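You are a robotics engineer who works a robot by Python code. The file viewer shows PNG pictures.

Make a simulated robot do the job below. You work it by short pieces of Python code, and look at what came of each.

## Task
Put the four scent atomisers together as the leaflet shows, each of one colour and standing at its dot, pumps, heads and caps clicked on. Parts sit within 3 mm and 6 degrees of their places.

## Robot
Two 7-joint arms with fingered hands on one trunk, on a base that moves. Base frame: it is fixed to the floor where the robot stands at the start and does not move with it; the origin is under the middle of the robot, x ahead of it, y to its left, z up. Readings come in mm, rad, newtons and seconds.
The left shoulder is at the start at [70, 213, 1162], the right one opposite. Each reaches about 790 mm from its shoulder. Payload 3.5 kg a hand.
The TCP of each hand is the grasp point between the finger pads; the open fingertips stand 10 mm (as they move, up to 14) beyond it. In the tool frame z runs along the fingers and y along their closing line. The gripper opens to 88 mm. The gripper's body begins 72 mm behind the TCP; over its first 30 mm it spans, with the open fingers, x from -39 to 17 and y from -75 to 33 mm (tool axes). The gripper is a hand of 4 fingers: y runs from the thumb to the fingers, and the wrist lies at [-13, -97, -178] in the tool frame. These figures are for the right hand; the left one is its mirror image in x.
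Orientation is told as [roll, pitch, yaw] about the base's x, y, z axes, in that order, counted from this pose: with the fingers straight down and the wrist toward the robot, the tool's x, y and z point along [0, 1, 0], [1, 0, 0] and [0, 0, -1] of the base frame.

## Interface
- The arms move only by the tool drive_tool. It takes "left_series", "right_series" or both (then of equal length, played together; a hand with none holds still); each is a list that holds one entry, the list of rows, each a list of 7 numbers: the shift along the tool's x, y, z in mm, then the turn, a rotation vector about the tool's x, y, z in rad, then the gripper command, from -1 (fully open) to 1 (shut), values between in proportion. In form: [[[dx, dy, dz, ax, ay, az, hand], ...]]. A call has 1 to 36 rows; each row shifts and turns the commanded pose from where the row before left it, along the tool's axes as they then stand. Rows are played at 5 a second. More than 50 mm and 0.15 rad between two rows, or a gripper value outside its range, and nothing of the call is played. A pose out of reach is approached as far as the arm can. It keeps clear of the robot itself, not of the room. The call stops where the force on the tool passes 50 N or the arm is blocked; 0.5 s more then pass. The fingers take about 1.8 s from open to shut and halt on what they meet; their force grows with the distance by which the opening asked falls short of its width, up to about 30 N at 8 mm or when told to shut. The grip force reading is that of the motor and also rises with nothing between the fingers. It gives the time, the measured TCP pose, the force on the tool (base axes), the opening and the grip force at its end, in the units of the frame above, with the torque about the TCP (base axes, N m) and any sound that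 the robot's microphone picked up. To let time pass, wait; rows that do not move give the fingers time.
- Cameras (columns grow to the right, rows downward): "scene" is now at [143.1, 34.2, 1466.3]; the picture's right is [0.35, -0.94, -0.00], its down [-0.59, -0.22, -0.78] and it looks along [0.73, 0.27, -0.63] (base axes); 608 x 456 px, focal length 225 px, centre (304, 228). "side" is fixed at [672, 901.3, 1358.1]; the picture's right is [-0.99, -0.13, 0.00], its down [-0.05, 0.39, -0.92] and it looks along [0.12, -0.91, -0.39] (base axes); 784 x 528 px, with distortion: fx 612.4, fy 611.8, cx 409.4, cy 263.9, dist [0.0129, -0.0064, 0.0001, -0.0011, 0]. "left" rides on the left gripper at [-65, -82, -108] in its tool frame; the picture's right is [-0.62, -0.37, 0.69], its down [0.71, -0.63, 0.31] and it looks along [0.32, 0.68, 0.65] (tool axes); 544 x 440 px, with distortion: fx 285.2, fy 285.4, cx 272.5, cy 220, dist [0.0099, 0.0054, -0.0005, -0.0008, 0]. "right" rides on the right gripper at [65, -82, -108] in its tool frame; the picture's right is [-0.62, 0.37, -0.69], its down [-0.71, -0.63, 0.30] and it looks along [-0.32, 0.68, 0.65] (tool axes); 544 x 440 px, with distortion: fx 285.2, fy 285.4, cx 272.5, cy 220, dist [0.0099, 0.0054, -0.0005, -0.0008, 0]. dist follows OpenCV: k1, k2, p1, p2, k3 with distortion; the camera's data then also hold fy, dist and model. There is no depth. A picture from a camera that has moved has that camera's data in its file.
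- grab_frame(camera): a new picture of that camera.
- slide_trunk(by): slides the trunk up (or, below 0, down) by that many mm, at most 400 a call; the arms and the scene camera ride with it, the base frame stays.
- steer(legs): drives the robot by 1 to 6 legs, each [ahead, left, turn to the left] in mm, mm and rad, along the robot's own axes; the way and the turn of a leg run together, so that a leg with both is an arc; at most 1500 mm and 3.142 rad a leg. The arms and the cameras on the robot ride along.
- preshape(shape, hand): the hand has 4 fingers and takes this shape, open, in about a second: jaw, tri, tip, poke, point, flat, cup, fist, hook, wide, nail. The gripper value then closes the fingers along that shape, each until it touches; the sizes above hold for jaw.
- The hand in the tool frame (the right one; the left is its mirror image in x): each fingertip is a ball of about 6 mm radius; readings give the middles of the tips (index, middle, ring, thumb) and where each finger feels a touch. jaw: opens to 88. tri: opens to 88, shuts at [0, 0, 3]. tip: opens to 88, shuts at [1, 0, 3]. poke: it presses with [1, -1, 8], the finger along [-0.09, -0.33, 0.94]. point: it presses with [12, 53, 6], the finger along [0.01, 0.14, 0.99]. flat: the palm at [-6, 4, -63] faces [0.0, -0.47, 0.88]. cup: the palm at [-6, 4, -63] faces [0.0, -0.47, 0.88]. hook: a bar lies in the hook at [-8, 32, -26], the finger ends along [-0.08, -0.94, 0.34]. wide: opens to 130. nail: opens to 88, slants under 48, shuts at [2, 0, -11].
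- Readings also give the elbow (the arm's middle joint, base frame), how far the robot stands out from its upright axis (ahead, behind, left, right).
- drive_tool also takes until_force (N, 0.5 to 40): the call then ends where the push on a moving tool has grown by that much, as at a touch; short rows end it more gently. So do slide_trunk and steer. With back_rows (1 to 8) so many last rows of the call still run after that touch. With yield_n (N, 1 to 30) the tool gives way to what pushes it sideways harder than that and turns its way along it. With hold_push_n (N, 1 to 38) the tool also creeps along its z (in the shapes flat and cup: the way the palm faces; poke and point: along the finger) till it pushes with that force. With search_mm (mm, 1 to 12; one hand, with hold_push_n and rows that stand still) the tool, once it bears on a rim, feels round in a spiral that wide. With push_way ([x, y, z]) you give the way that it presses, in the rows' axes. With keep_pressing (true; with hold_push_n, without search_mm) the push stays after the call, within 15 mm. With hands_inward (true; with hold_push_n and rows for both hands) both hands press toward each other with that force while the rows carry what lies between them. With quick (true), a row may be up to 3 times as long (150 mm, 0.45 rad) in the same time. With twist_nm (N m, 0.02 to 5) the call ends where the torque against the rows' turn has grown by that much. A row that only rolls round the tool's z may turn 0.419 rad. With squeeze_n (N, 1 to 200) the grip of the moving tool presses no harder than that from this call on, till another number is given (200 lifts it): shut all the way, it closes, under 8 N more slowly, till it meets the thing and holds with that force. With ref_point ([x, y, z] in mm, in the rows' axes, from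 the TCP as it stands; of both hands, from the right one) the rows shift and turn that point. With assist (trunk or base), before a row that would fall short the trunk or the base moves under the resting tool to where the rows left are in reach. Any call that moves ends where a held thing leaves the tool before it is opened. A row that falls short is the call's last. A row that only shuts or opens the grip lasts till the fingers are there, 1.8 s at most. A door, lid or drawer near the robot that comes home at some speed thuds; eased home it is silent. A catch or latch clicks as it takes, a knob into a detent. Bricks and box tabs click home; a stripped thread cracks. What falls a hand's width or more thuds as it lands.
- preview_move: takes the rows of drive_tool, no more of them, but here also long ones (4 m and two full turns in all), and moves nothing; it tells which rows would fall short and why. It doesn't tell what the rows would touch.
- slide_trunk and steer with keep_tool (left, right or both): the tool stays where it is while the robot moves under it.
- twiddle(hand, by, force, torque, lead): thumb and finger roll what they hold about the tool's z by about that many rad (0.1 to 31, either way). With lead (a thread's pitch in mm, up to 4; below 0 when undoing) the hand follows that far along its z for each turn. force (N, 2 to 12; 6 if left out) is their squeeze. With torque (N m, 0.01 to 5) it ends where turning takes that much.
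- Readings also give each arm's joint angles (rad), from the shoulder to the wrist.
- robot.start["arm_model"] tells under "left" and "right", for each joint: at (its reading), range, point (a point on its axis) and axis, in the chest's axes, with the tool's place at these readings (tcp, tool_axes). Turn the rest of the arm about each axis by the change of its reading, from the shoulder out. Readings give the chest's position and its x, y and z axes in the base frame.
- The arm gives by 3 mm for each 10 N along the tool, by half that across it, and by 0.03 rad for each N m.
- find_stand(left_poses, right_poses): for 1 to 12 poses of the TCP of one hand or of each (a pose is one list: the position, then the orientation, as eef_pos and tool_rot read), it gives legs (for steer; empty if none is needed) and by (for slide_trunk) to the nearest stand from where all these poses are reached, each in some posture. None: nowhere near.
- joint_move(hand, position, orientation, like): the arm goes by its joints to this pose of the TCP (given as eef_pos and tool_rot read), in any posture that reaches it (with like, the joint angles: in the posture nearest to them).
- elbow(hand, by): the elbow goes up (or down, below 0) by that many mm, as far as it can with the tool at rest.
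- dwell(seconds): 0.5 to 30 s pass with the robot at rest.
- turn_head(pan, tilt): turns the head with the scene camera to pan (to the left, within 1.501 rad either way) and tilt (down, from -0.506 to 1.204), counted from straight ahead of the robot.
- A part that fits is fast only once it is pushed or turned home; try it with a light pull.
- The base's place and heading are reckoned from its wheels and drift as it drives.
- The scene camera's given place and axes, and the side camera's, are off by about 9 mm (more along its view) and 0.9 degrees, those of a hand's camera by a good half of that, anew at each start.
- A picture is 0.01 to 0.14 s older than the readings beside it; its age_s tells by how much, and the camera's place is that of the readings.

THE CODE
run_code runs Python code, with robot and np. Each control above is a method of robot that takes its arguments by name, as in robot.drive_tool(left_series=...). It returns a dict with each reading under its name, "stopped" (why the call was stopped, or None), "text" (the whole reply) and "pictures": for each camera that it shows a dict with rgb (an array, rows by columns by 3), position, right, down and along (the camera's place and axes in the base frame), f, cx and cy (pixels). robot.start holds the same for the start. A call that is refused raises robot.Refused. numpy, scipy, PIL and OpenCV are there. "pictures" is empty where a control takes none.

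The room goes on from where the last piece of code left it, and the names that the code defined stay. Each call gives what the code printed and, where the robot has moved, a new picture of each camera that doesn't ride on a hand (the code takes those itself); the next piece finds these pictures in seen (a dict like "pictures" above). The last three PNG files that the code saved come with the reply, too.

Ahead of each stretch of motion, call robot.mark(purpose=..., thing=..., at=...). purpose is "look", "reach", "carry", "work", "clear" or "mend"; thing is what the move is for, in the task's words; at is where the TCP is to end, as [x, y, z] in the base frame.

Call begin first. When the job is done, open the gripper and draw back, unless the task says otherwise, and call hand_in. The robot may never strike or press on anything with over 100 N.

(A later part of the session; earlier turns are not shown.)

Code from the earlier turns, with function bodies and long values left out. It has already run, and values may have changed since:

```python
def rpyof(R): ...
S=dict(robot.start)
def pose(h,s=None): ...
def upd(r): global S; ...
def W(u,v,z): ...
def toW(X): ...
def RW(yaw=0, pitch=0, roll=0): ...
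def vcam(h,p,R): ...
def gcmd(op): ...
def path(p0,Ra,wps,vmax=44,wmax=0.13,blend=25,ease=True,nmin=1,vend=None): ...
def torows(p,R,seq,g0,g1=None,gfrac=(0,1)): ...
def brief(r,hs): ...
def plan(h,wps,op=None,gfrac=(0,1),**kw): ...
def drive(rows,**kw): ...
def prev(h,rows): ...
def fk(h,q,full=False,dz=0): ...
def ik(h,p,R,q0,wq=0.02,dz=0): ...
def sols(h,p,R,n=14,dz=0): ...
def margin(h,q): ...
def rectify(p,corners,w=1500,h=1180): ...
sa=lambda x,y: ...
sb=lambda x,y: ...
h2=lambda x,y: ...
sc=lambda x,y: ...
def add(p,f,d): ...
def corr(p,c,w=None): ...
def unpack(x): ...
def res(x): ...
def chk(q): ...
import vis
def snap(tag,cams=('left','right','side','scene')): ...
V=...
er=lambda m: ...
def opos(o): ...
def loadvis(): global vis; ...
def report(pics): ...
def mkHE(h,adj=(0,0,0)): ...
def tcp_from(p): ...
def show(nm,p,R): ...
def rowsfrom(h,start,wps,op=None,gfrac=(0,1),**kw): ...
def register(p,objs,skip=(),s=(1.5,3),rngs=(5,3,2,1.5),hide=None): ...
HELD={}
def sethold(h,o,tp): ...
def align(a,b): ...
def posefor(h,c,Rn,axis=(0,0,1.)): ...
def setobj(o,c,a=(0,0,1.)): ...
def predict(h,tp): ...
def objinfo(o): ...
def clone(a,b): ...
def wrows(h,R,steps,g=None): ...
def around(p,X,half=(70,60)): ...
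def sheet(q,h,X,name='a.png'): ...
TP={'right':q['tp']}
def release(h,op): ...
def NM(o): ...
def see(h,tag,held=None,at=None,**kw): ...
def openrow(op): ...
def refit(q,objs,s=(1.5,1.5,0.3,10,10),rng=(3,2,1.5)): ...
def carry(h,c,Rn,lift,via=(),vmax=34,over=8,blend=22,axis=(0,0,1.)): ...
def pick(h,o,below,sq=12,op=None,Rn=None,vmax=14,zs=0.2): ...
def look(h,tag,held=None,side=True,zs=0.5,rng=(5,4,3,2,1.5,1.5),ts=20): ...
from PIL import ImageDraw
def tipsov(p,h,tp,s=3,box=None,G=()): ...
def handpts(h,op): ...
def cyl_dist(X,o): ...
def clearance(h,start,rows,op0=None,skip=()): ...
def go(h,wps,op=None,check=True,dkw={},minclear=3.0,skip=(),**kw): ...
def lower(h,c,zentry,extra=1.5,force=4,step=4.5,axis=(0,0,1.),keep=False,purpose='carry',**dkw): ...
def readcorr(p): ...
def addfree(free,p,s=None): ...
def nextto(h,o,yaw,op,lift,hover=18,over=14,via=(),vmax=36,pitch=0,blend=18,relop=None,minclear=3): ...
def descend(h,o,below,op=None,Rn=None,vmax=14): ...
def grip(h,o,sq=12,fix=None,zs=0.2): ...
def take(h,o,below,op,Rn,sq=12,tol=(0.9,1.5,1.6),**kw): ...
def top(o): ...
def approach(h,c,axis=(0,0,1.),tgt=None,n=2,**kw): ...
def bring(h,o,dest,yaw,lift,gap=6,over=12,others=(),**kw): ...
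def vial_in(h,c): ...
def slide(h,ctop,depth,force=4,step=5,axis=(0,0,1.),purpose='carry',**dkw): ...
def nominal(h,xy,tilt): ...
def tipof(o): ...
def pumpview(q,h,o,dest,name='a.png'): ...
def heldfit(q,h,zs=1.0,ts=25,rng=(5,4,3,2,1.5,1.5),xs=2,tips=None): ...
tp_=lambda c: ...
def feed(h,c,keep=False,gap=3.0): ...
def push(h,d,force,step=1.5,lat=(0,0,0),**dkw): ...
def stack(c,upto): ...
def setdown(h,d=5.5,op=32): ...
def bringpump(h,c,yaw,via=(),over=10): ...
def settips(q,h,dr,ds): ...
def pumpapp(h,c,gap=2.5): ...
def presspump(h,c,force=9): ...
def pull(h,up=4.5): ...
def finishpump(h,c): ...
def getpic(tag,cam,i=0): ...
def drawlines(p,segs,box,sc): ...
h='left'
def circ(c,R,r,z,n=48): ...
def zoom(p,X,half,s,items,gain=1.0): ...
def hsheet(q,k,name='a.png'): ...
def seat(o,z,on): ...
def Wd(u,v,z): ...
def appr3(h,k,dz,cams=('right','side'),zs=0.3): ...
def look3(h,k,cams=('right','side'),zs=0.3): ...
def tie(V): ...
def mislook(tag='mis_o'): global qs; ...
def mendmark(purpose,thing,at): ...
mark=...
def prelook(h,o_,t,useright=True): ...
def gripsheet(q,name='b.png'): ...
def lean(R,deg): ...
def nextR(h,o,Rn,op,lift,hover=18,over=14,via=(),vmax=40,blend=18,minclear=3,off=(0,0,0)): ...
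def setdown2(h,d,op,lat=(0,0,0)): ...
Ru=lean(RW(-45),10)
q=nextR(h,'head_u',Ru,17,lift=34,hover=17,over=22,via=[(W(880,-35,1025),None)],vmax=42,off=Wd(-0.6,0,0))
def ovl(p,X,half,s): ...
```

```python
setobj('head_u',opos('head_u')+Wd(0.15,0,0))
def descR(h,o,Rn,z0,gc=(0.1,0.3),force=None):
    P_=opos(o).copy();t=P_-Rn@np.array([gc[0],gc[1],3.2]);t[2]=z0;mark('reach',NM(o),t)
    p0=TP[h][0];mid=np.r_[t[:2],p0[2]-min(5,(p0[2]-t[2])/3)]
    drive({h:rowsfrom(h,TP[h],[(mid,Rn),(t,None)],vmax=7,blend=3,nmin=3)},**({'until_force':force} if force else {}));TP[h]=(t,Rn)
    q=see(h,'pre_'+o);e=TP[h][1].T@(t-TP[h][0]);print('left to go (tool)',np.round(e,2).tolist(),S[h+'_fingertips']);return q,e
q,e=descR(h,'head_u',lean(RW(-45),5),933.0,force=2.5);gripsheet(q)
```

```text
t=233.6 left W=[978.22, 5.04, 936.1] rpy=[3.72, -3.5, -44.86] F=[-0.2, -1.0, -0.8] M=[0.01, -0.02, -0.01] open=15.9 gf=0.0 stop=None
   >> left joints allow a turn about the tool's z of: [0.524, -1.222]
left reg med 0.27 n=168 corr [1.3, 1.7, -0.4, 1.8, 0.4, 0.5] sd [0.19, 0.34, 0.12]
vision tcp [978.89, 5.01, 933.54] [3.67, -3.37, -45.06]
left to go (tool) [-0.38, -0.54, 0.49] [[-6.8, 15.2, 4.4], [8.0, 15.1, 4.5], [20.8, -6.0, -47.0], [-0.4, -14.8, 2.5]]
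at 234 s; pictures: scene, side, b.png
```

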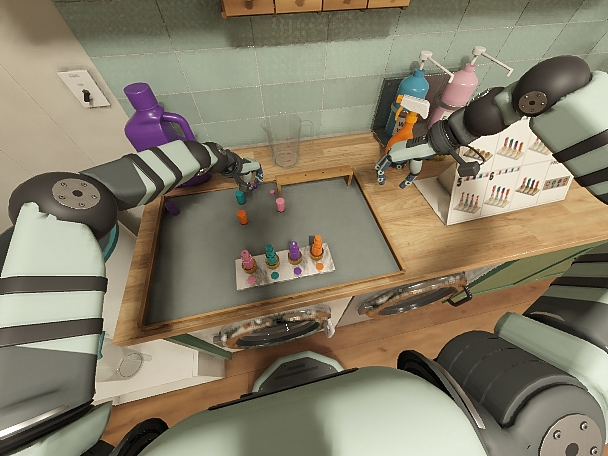

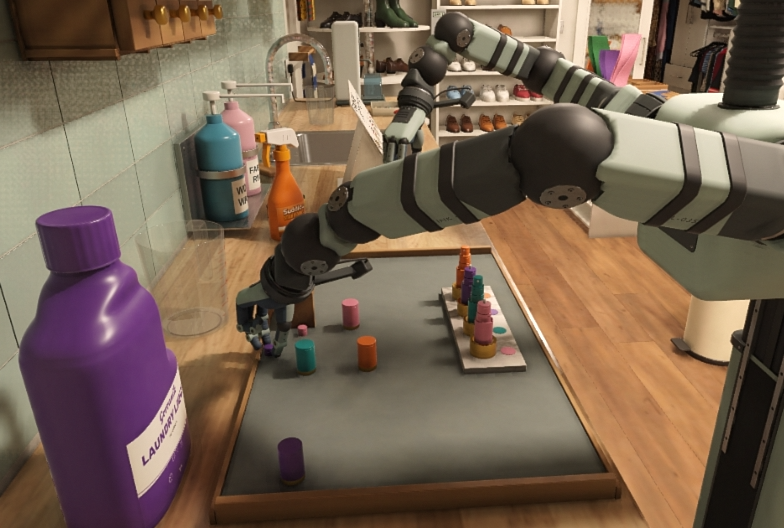

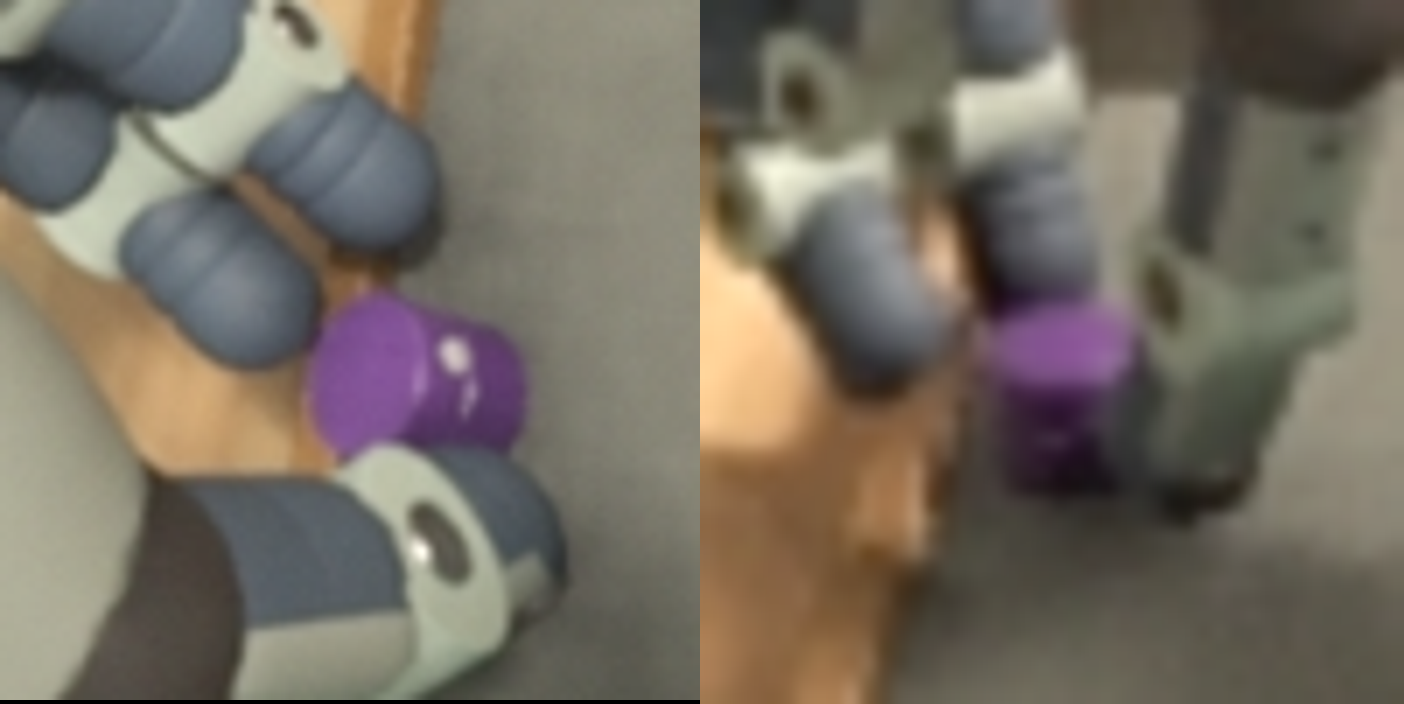

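```python
q=grip(h,'head_u',7,fix=[-0.35,-0.4,0.9]);gripsheet(q)
```

```text
t=235.4 left W=[978.41, 5.0, 934.9] rpy=[3.72, -3.5, -44.86] F=[-0.2, 0.1, -0.4] M=[0.02, 0.01, -0.02] open=3.6 gf=5.3 stop=None
   >> left joints allow a turn about the tool's z of: [0.524, -1.222]
    left_touch [[-4.3, 5.3, 3.6], [5.3, 5.9, 3.4], None, [1.3, -5.6, 2.6]]
left reg med 0.36 n=130 corr [0.5, 2.0, -1.7, 3.5, 1.7, 0.3] sd [0.24, 0.38, 0.15]
vision tcp [978.29, 4.99, 932.6] [3.64, -3.42, -45.07]
moved [1.01, -0.3, 0.04] head_u W=[979.86, 4.68, 920.98] tilt(u,v)deg=[0.08, 0.03] [[-8.1, 7.4, 4.4], [7.3, 10.0, 2.5], [20.9, -6.2, -51.2], [-0.1, -10.6, 3.2]]
held head_u origin in tool [0.14, 0.63, 11.71] tilt deg [3.71, 3.46]
at 235 s; pictures: scene, side, b.png
```

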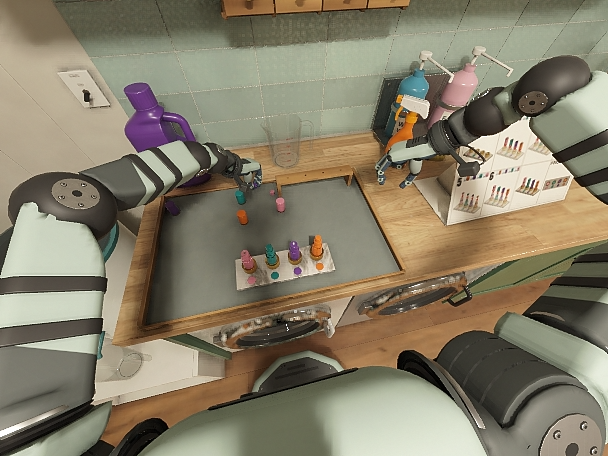

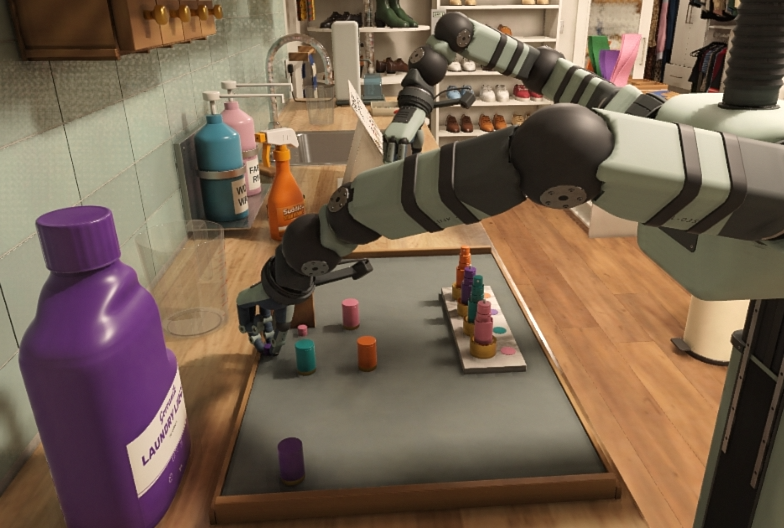

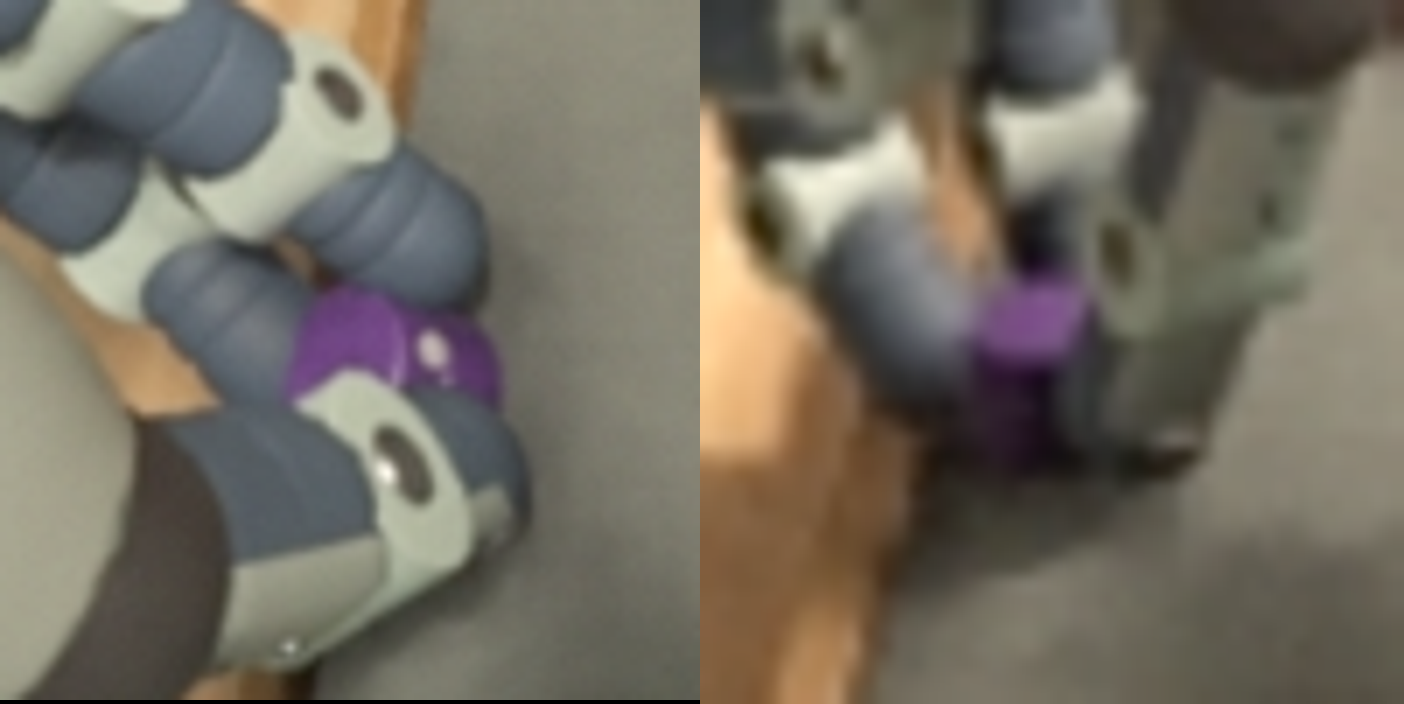

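```python
q=bring(h,'head_u','pump_u',-45,lift=62,gap=12,over=18,via=[(W(800,-45,1042),None)])
print(S['left_fingertips']);hsheet(q,'u','b.png')
```

```text
clear [(7.2, 'pump_u', 12), (16.3, 'vial_u', 12), (28.9, 'cap_t', 1), (33.3, 'head_o', 12)]
t=238.3 left W=[695.15, -68.64, 1030.8] rpy=[3.72, -3.5, -44.86] F=[0.8, 0.9, -1.3] M=[0.0, 0.01, 0.04] open=4.6 gf=6.7 stop=None
   >> left joints allow a turn about the tool's z of: [2.443, -0.873]
    left_touch [[-4.5, 5.3, 3.0], [5.3, 5.8, 2.9], None, [0.8, -4.5, 3.2]]
target     [694.6, -67.89, 1026.41] [3.72, -3.46, -45.11]
left reg med 0.19 n=690 corr [-0.7, 1.8, -0.8, -0.8, 2.1, 0.0] sd [0.18, 0.16, 0.11]
vision tcp [696.94, -67.75, 1027.23] [3.65, -3.37, -44.88]
pred head_u W=[698.5, -68.05, 1015.6] tilt(u,v)deg=[0.12, -0.02]
fit  head_u W=[698.6, -67.67, 1016.09] tilt(u,v)deg=[0.25, 0.29] med 0.32 [34, 17] sd [0.36, 0.18, 0.29, 18.79, 19.78]
off target [2.42, 0.53, 1.29]
refit pump_u W=[696.32, -68.37, 991.48] tilt(u,v)deg=[-0.0, -0.01] [38, 18]
fit  head_u W=[698.67, -67.75, 1016.07] tilt(u,v)deg=[0.28, 0.23] med 0.29 [34, 16] sd [0.36, 0.18, 0.3, 18.79, 19.78]
off [2.35, 0.62, 13.29]
[[-7.2, 7.1, 2.6], [8.2, 9.0, 3.9], [20.4, -4.1, -54.9], [0.9, -9.4, 3.7]]
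at 238 s; pictures: scene, side, a.png, b.png
```

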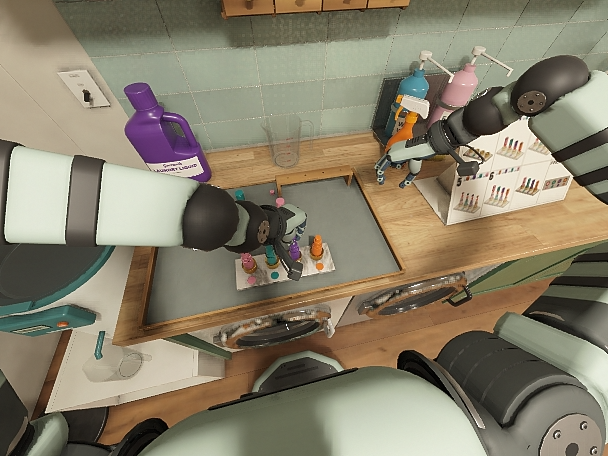

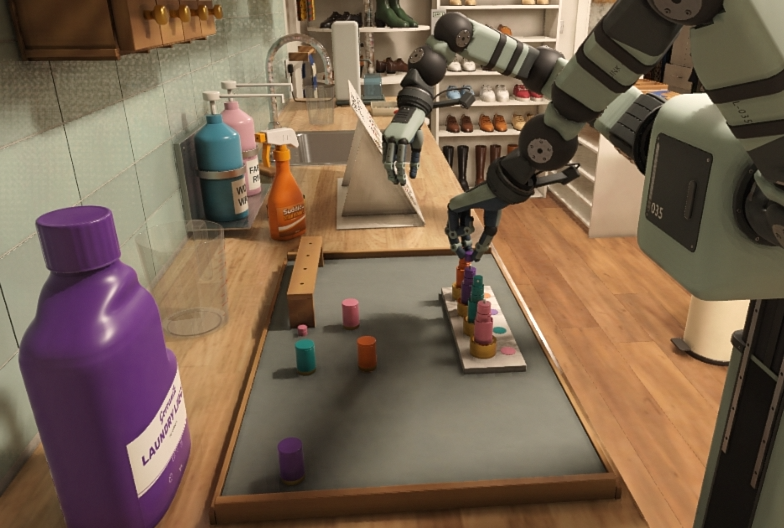

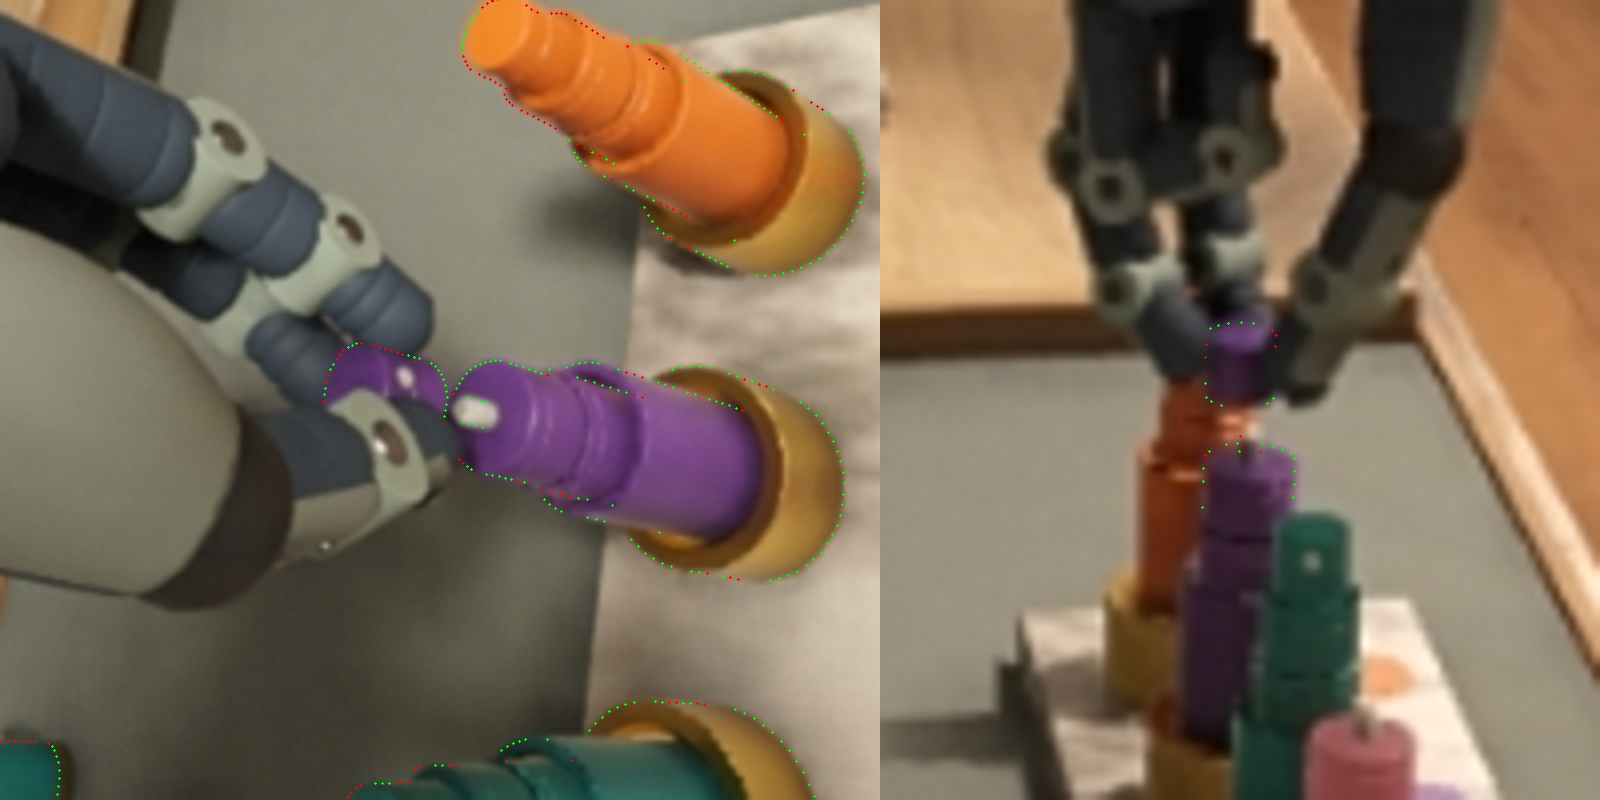

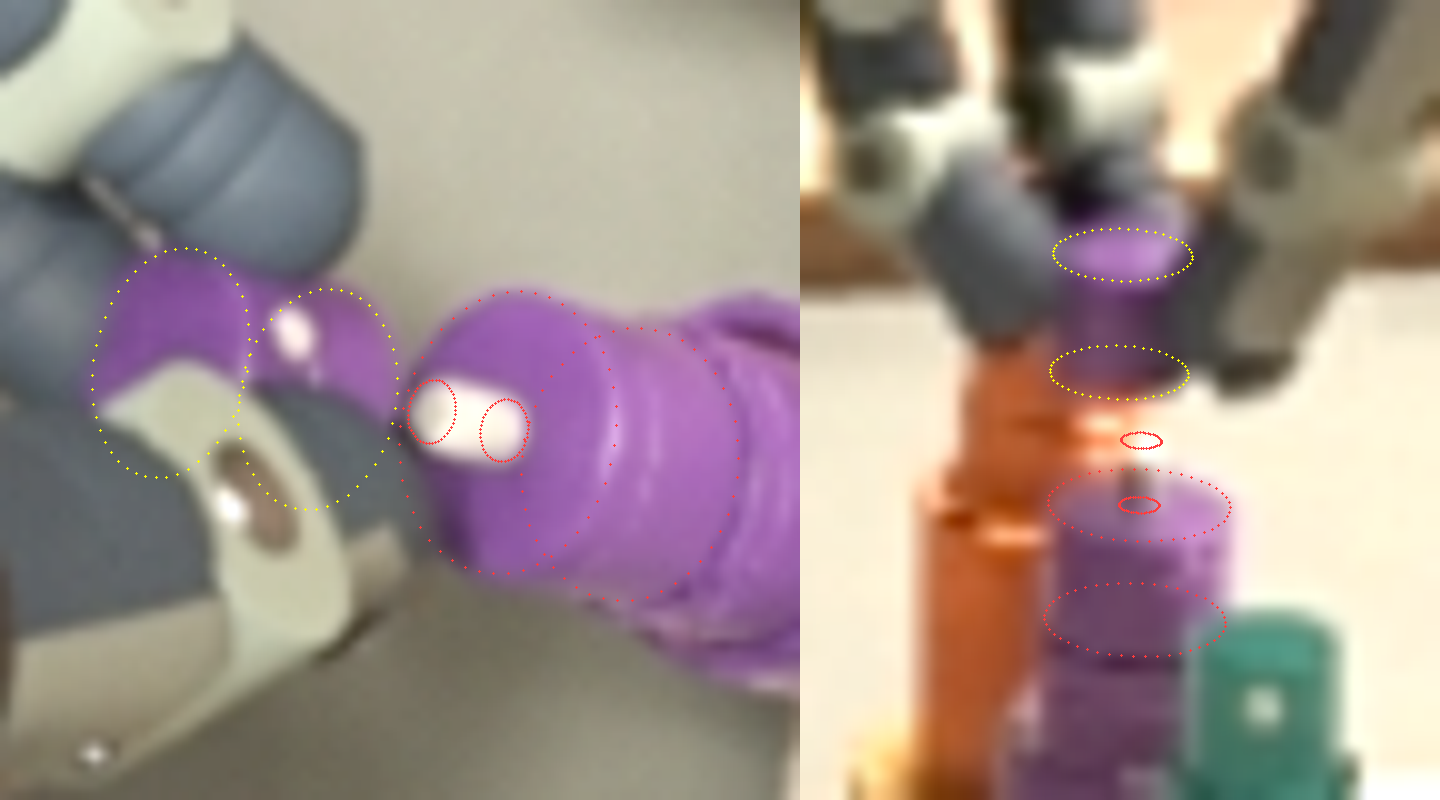

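```python
q=approach(h,top('pump_u')+[0,0,7.8],zs=0.3,ts=10)
hsheet(q,'u');print(S['left_fingertips'])
```

```text
held head_u origin in tool [0.54, 0.48, 11.28] tilt deg [4.02, 3.33]
t=238.9 left W=[693.2, -68.61, 1024.3] rpy=[3.72, -3.5, -44.86] F=[0.5, 0.0, -0.5] M=[0.02, -0.02, 0.01] open=4.6 gf=7.4 stop=None
   >> left joints allow a turn about the tool's z of: [2.443, -0.873]
    left_touch [[-3.5, 5.5, 3.0], [6.2, 5.9, 4.1], None, [0.4, -5.3, 2.3]]
left reg med 0.17 n=673 corr [-0.4, 1.7, -1.0, -1.1, 0.5, -0.1] sd [0.18, 0.18, 0.11]
vision tcp [693.97, -68.24, 1022.6] [3.7, -3.3, -44.91]
pred head_u W=[695.66, -68.14, 1011.42] tilt(u,v)deg=[0.26, 0.2]
fit  head_u W=[695.49, -67.93, 1011.53] tilt(u,v)deg=[0.28, 0.27] med 0.42 [31, 14] sd [0.35, 0.2, 0.25, 9.85, 9.98]
off target [-0.83, 0.44, 0.95]
[[-7.2, 7.1, 2.6], [8.2, 9.0, 3.9], [20.4, -4.1, -54.9], [0.9, -9.4, 3.7]]
at 239 s; pictures: scene, side, a.png
```

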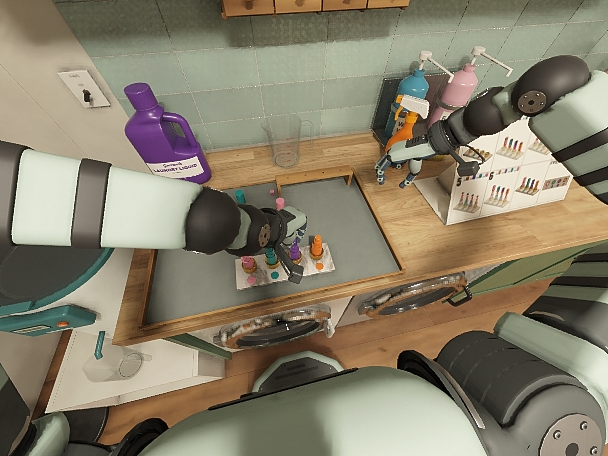

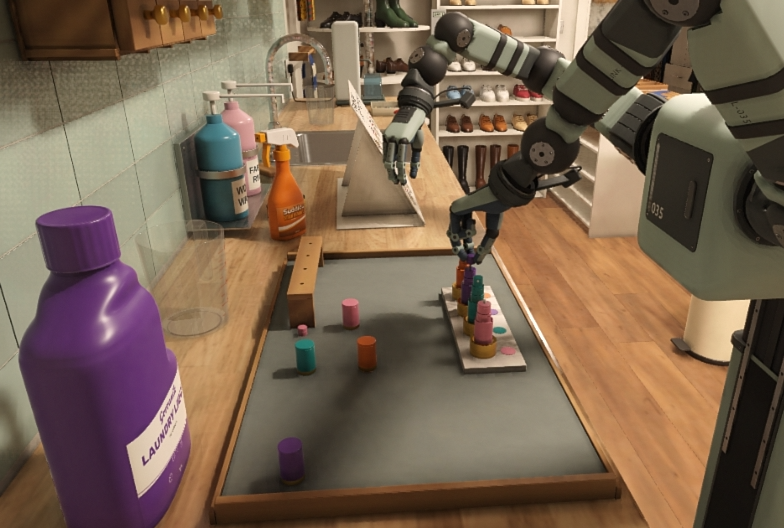

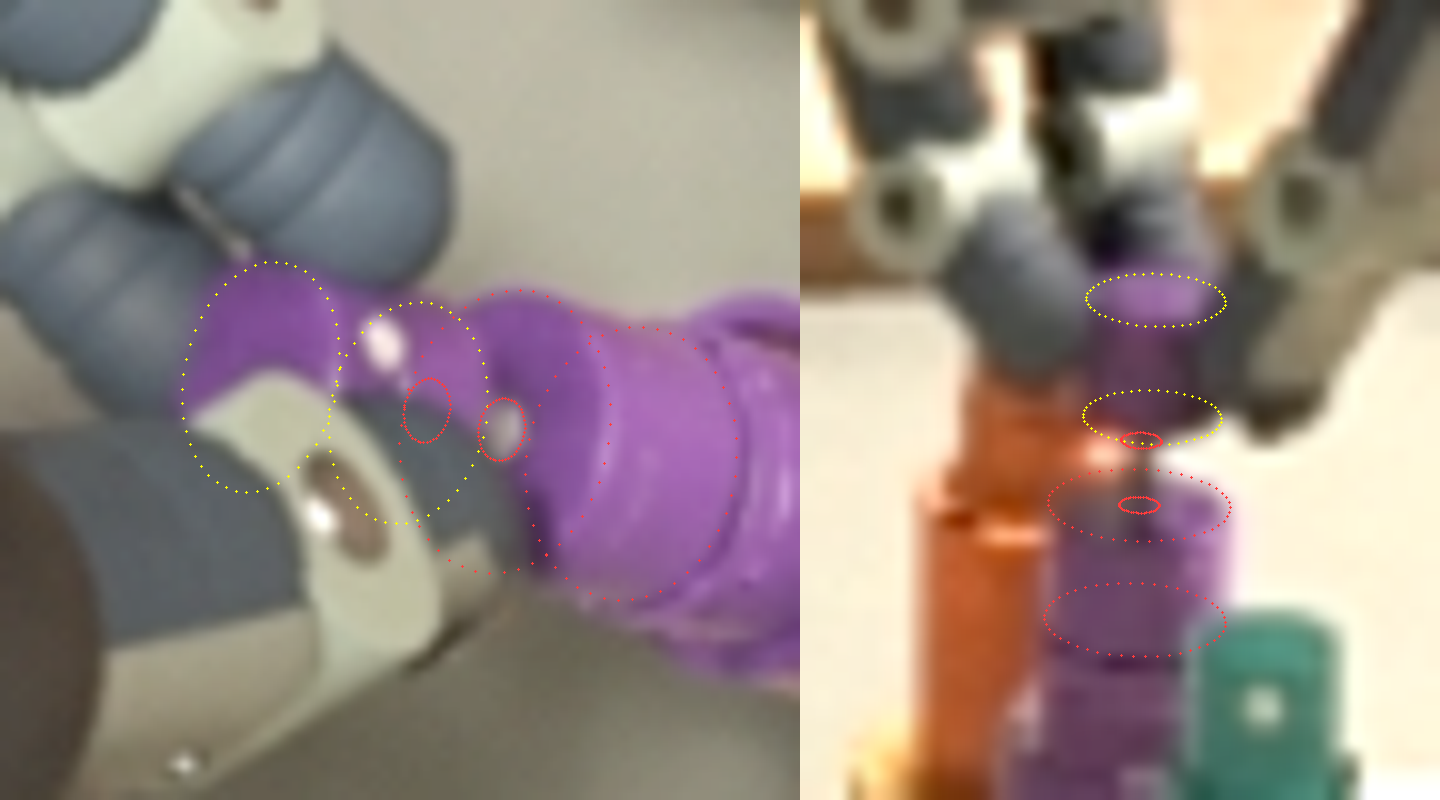

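```python
mark('work',NM('head_u'),TP[h][0]-[0,0,8.7])
r=push(h,11.2,8,step=1.4,lat=Wd(0.8,-0.4,0))
q=see(h,'push_head_u','head_u',zs=1.0,ts=10);print('above collar',np.round(toW(opos('head_u')-top('pump_u')),2).tolist());hsheet(q,'u');print(S['left_fingertips'])
```

```text
t=241.1 left W=[693.42, -70.4, 1014.9] rpy=[3.5, -3.67, -44.86] F=[-0.5, 0.4, 5.3] M=[-0.03, 0.0, -0.02] open=4.8 gf=7.3 stop=None
   >> left joints allow a turn about the tool's z of: [2.443, -0.873] | heard: snap
    left_touch [[-3.5, 5.2, 3.1], [5.6, 5.3, 2.8], None, [1.1, -5.5, 3.0]]
left reg med 0.21 n=686 corr [-0.0, 2.4, -1.5, -1.8, 0.4, 0.9] sd [0.16, 0.17, 0.1]
vision tcp [694.37, -68.75, 1013.18] [3.67, -3.44, -44.9]
pred head_u W=[696.07, -68.67, 1002.0] tilt(u,v)deg=[0.18, 0.33]
fit  head_u W=[696.72, -68.58, 1003.16] tilt(u,v)deg=[0.19, 0.29] med 0.31 [24, 10] sd [0.47, 0.2, 0.39, 9.89, 9.97]
above collar [0.41, -0.21, 0.38]
[[-7.2, 7.1, 2.6], [7.7, 9.0, 2.0], [20.4, -4.1, -54.9], [0.9, -10.3, 3.0]]
at 241 s; pictures: scene, side, a.png
```

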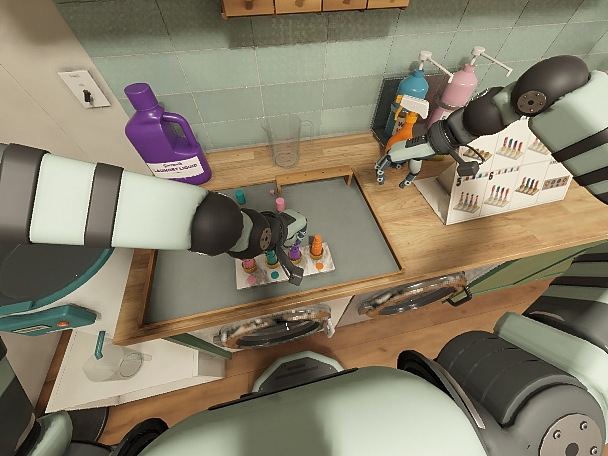

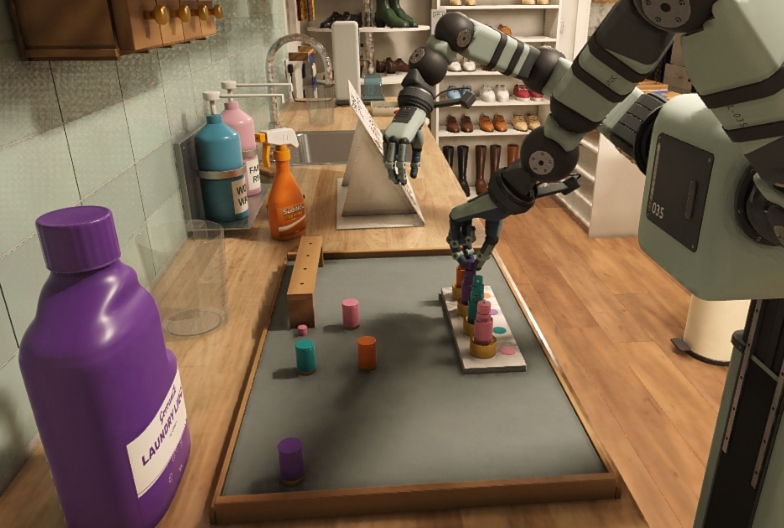

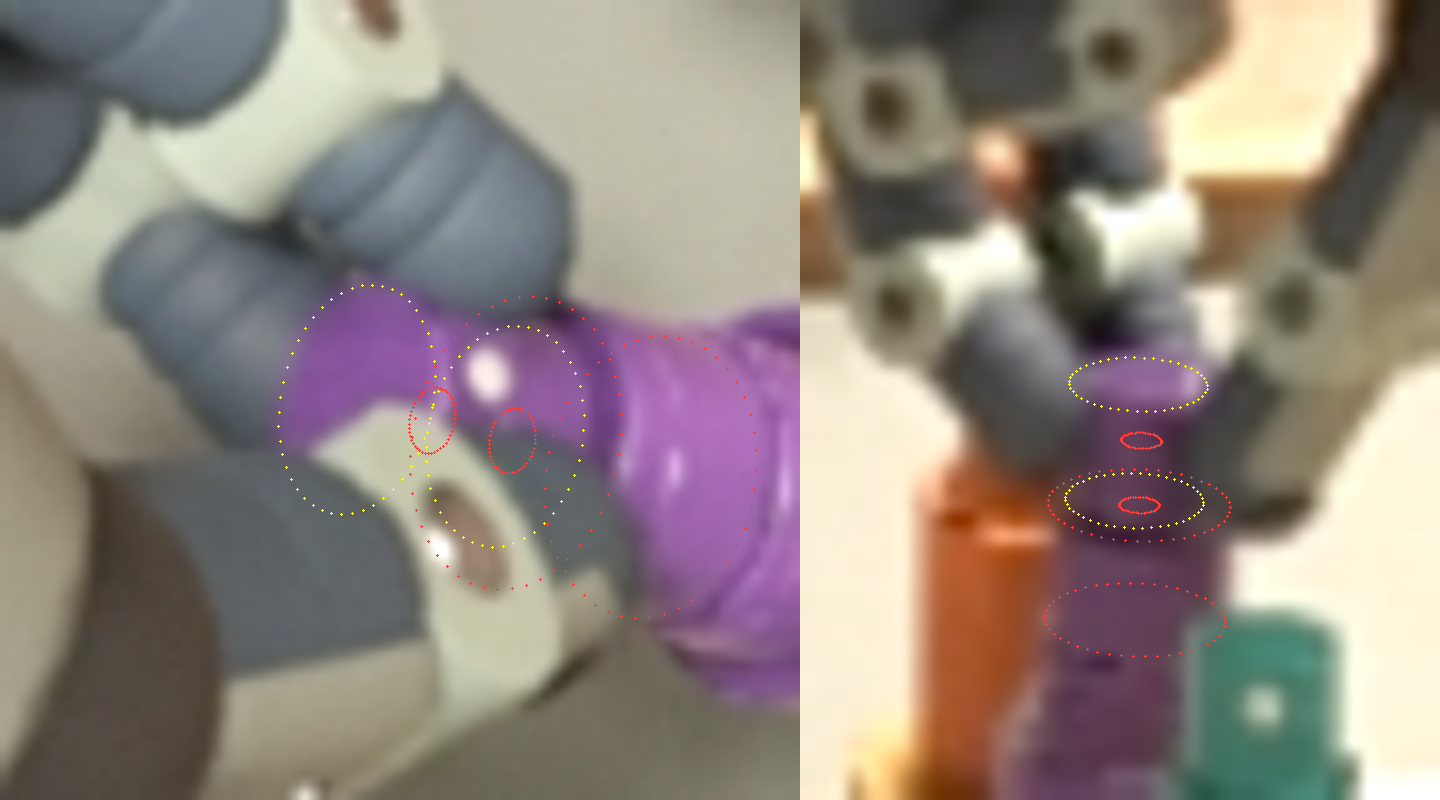

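```python
sethold(h,'head_u',TP[h]);HELD[h]['c'][2]=10.9
q=pull(h,4.0);hsheet(q,'u')
```

```text
held head_u origin in tool [1.13, 0.94, 10.19] tilt deg [4.0, 3.37]
t=242.0 left W=[694.58, -70.26, 1020.8] rpy=[3.9, -3.78, -44.75] F=[-0.2, 0.2, -0.3] M=[-0.01, 0.03, 0.01] open=4.9 gf=7.0 stop=None
   >> left joints allow a turn about the tool's z of: [2.443, -0.873]
    left_touch [[-4.6, 4.6, 3.3], [5.3, 5.8, 3.2], None, [1.6, -5.1, 3.0]]
left reg med 0.19 n=692 corr [-0.9, 1.0, 0.5, -2.5, 2.2, 2.7] sd [0.17, 0.17, 0.11]
vision tcp [694.7, -68.24, 1017.72] [3.92, -3.47, -44.94]
pred head_u W=[697.15, -68.04, 1007.0] tilt(u,v)deg=[-0.0, 0.13]
fit  head_u W=[696.59, -67.6, 1007.12] tilt(u,v)deg=[0.01, 0.16] med 0.41 [24, 15] sd [0.51, 0.19, 0.39, 9.85, 9.98]
at 242 s; pictures: scene, side, b.png, a.png
```

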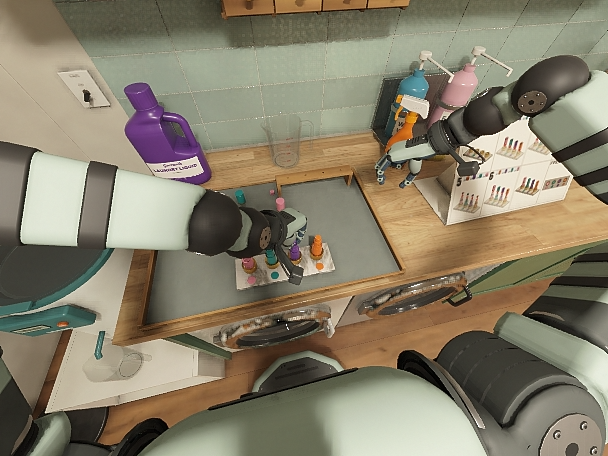

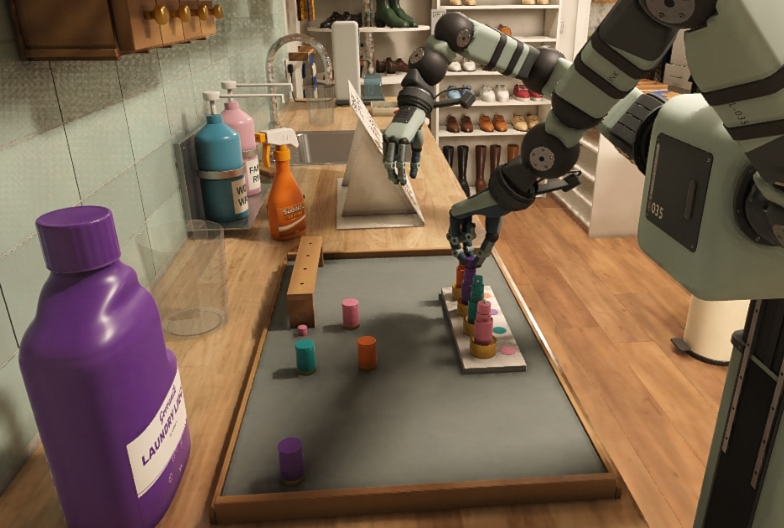

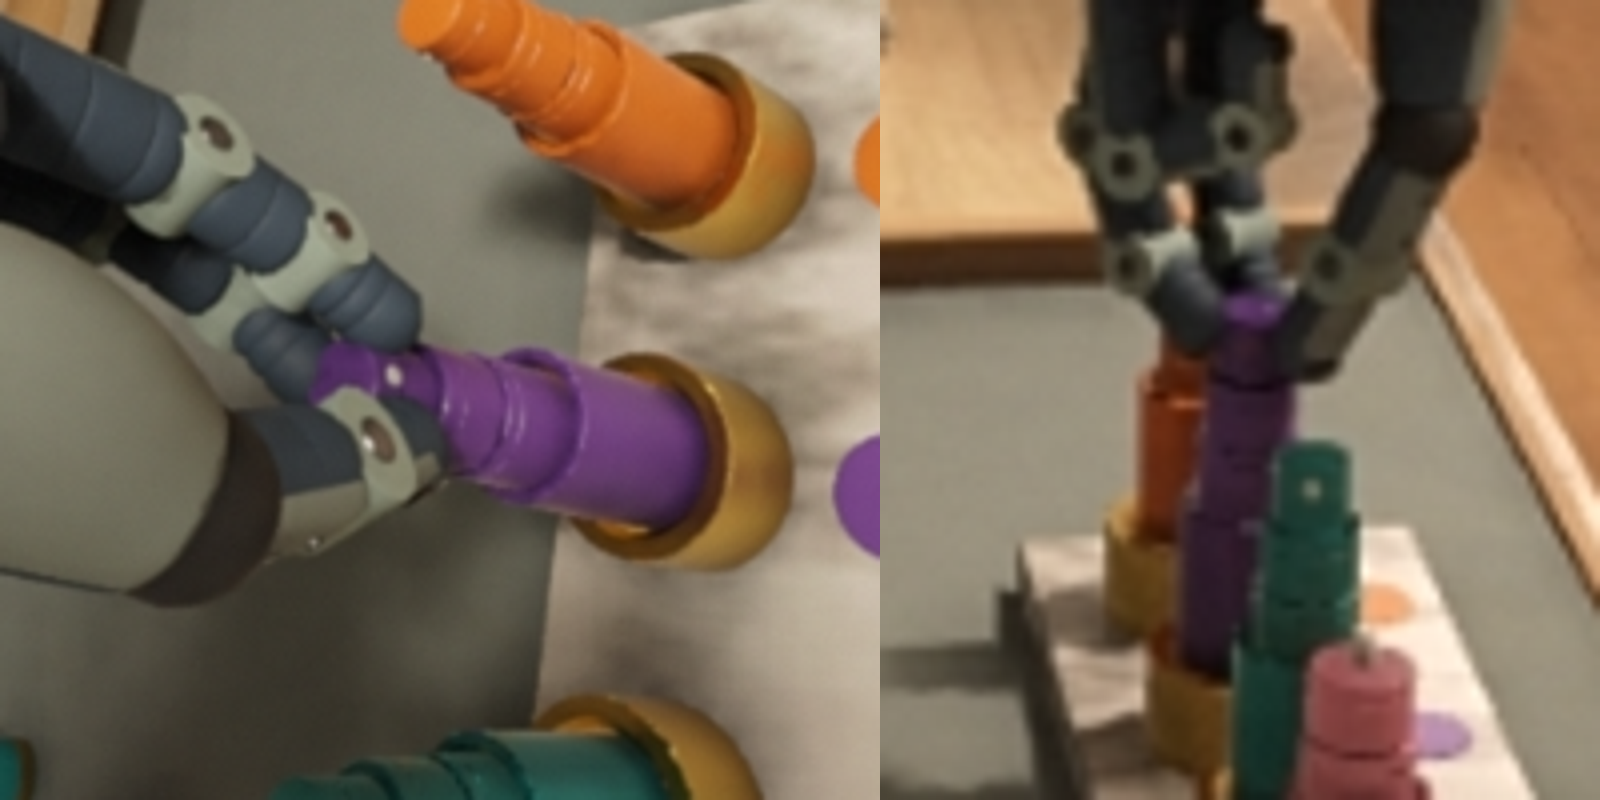

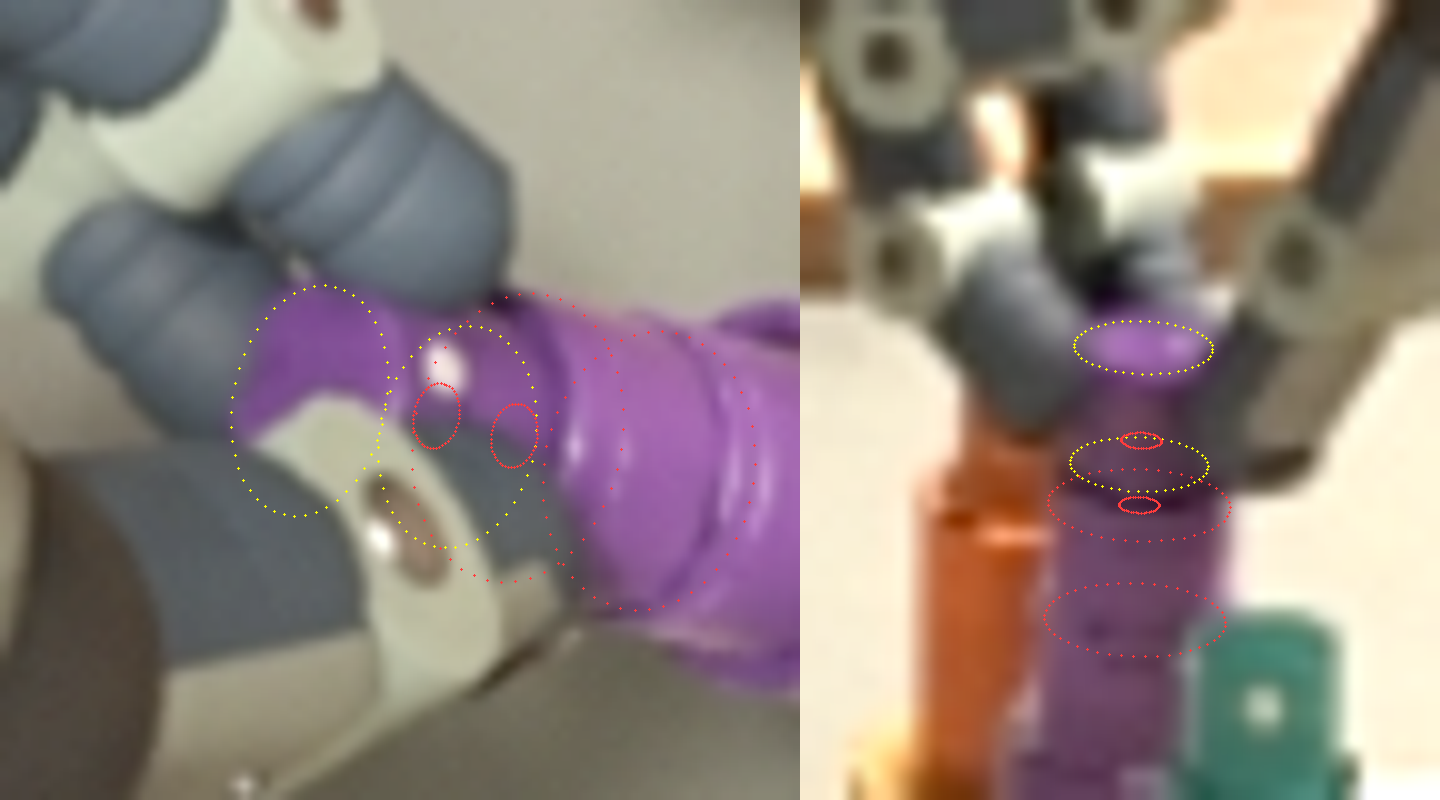

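```python
def rackclear(h,start,rows,op):
    p,R=start;best=1e9;hp=handpts(h,op)
    for rw in rows:
        for k in range(4):
            q_=p+R@np.array(rw[:3])*(k+1)/4;Rq=R@vis.rv(np.array(rw[3:6])*(k+1)/4)
            X=np.array([toW(x) for x in q_+hp[:,:3]@Rq.T]);d=np.linalg.norm(np.maximum(np.maximum(np.array([922,-260,920])-X,X-np.array([957,-68,977])),0),axis=1)-hp[:,3]
            best=min(best,d.min())
        p=p+R@np.array(rw[:3]);R=R@vis.rv(rw[3:6])
    return round(float(best),1)
def rollv(R,deg): return vis.rv(Wd(1,0,0)*np.radians(-deg))@R
for yaw in(-10,0,8,15):
    for ro in(0,5,8):
        Rn=rollv(RW(yaw),ro);t=opos('head_p')+[0,0,11]
        print(yaw,ro,'wrist',np.round(toW(t+Rn@[13,-97,-178])),'clear',rackclear(h,(t,Rn),[[0]*7],18))
Rp=rollv(RW(5),5);t=top('head_p')+[0,0,17]+Wd(0,3,0);p0=TP[h][0]-[0,0,4]
wps=[(p0+[0,0,34],None),(W(860,-45,1025),Rp),(t+Wd(0,4,24),None),(t,None),(t+Wd(0,-3,-17.5),None)]
rows=rowsfrom(h,TP[h],wps,vmax=42,blend=18);print(rackclear(h,TP[h],rows,20))
r=robot.preview_move(left_series=[rows]);print(r['text'][:500])
```

```text
-10 0 wrist [ 845.  -15. 1110.] clear 1.9
-10 5 wrist [ 845.    0. 1107.] clear 4.9
-10 8 wrist [ 845.    9. 1104.] clear 6.2
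0 0 wrist [ 842.  -32. 1110.] clear 6.7
0 5 wrist [ 842.  -17. 1108.] clear 9.2
0 8 wrist [ 842.   -7. 1106.] clear 9.1
8 0 wrist [ 841.  -46. 1110.] clear 10.2
8 5 wrist [ 841.  -30. 1109.] clear 11.4
8 8 wrist [ 841.  -21. 1108.] clear 11.2
15 0 wrist [ 841.  -58. 1110.] clear 8.3
15 5 wrist [ 841.  -42. 1110.] clear 10.9
15 8 wrist [ 841.  -33. 1110.] clear 11.5
10.6
every row is in reach
left fingertips at the last pose, as now bent (base frame): [[933.0, 155.0, 931.0], [931.0, 169.0, 930.0], [913.0, 184.0, 987.0], [915.0, 158.0, 931.0]]
at 242 s; pictures: scene, side
```

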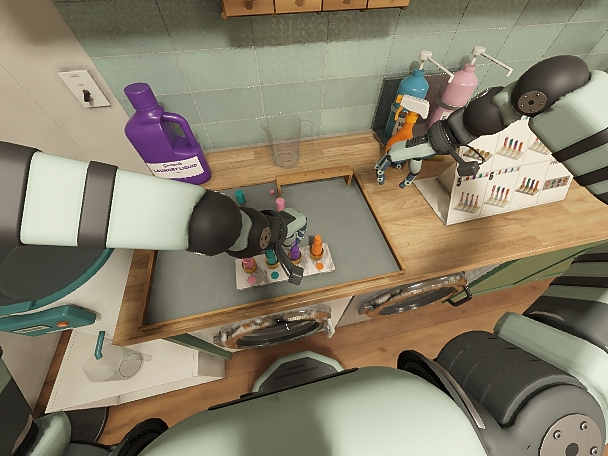

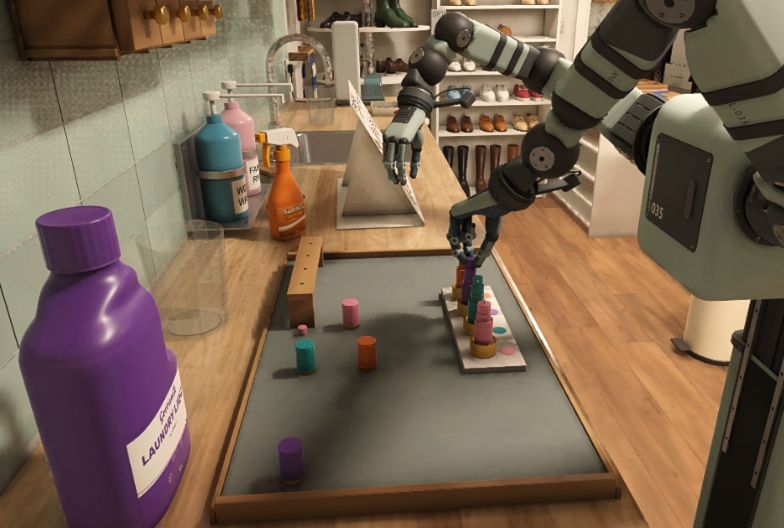

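```python
setdown2(h,5.2,24,Wd(-0.3,-0.9,0))
for o_,z in(('vial_u',934.7),('pump_u',991.5),('head_u',1002.9)): setobj(o_,W(696.2,-68.5,z))
Rp=rollv(RW(0),3)
q=nextR(h,'head_p',Rp,18,lift=34,hover=17,over=26,via=[(W(860,-42,1028),Rp)],vmax=42,off=Wd(0,2.5,0))
refit(q,['head_p'],s=(1.5,1.5,0.05,0.5,0.5));sheet(q,h,opos('head_p')+[0,0,10]);print(S['left_fingertips'])
vis.overlay(q['left'],V,q['G'],None,2).save('b.png')
```

```text
t=243.3 left W=[693.31, -69.97, 1014.9] rpy=[3.9, -3.78, -44.75] F=[0.3, -0.2, 1.2] M=[-0.01, -0.02, -0.02] open=4.9 gf=6.6 stop=stopped in row 2 (left hand): the force on the tool changed by as much as was asked; the commanded pose now lies on the row's line, as far along as the tool got
   >> left joints allow a turn about the tool's z of: [2.443, -0.873] | stopped in row 2 (left hand): the force on the tool changed by as much as was asked; the commanded pose now lies on the row's line, as far along as the tool got
    left_touch [[-4.0, 4.5, 2.7], [4.8, 6.3, 3.6], None, [1.2, -5.3, 2.7]]
t=244.7 left W=[694.15, -69.85, 1014.7] rpy=[3.9, -3.67, -44.98] F=[0.0, 0.3, 0.2] M=[-0.02, 0.01, 0.02] open=22.7 gf=0.0 stop=None
   >> left joints allow a turn about the tool's z of: [2.443, -0.873]
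clear [(5.6, 'head_u', 1), (8.6, 'pump_u', 1), (10.2, 'head_p', 12), (13.4, 'vial_u', 1)]
t=247.6 left W=[936.35, -45.07, 951.4] rpy=[-3.38, 0.0, -0.17] F=[1.3, 0.7, 0.3] M=[0.0, 0.0, 0.0] open=17.3 gf=0.2 stop=None
   >> left joints allow a turn about the tool's z of: [1.571, -0.349]
left reg med 0.24 n=195 corr [1.4, 2.7, 1.3, 3.6, -6.6, 2.7] sd [0.18, 0.21, 0.17]
vision tcp [936.89, -43.23, 947.78] [-3.11, -0.24, -0.32]
target     [938.51, -42.52, 949.3] [-3.0, 0.0, -0.0]
refit head_p W=[938.67, -44.63, 920.94] tilt(u,v)deg=[0.0, 0.0] [41, 23]
[[-7.9, 14.8, 2.5], [7.8, 14.8, 3.0], [20.6, -5.4, -47.3], [0.5, -16.0, 3.7]]
at 248 s; pictures: scene, side, a.png, b.png
```

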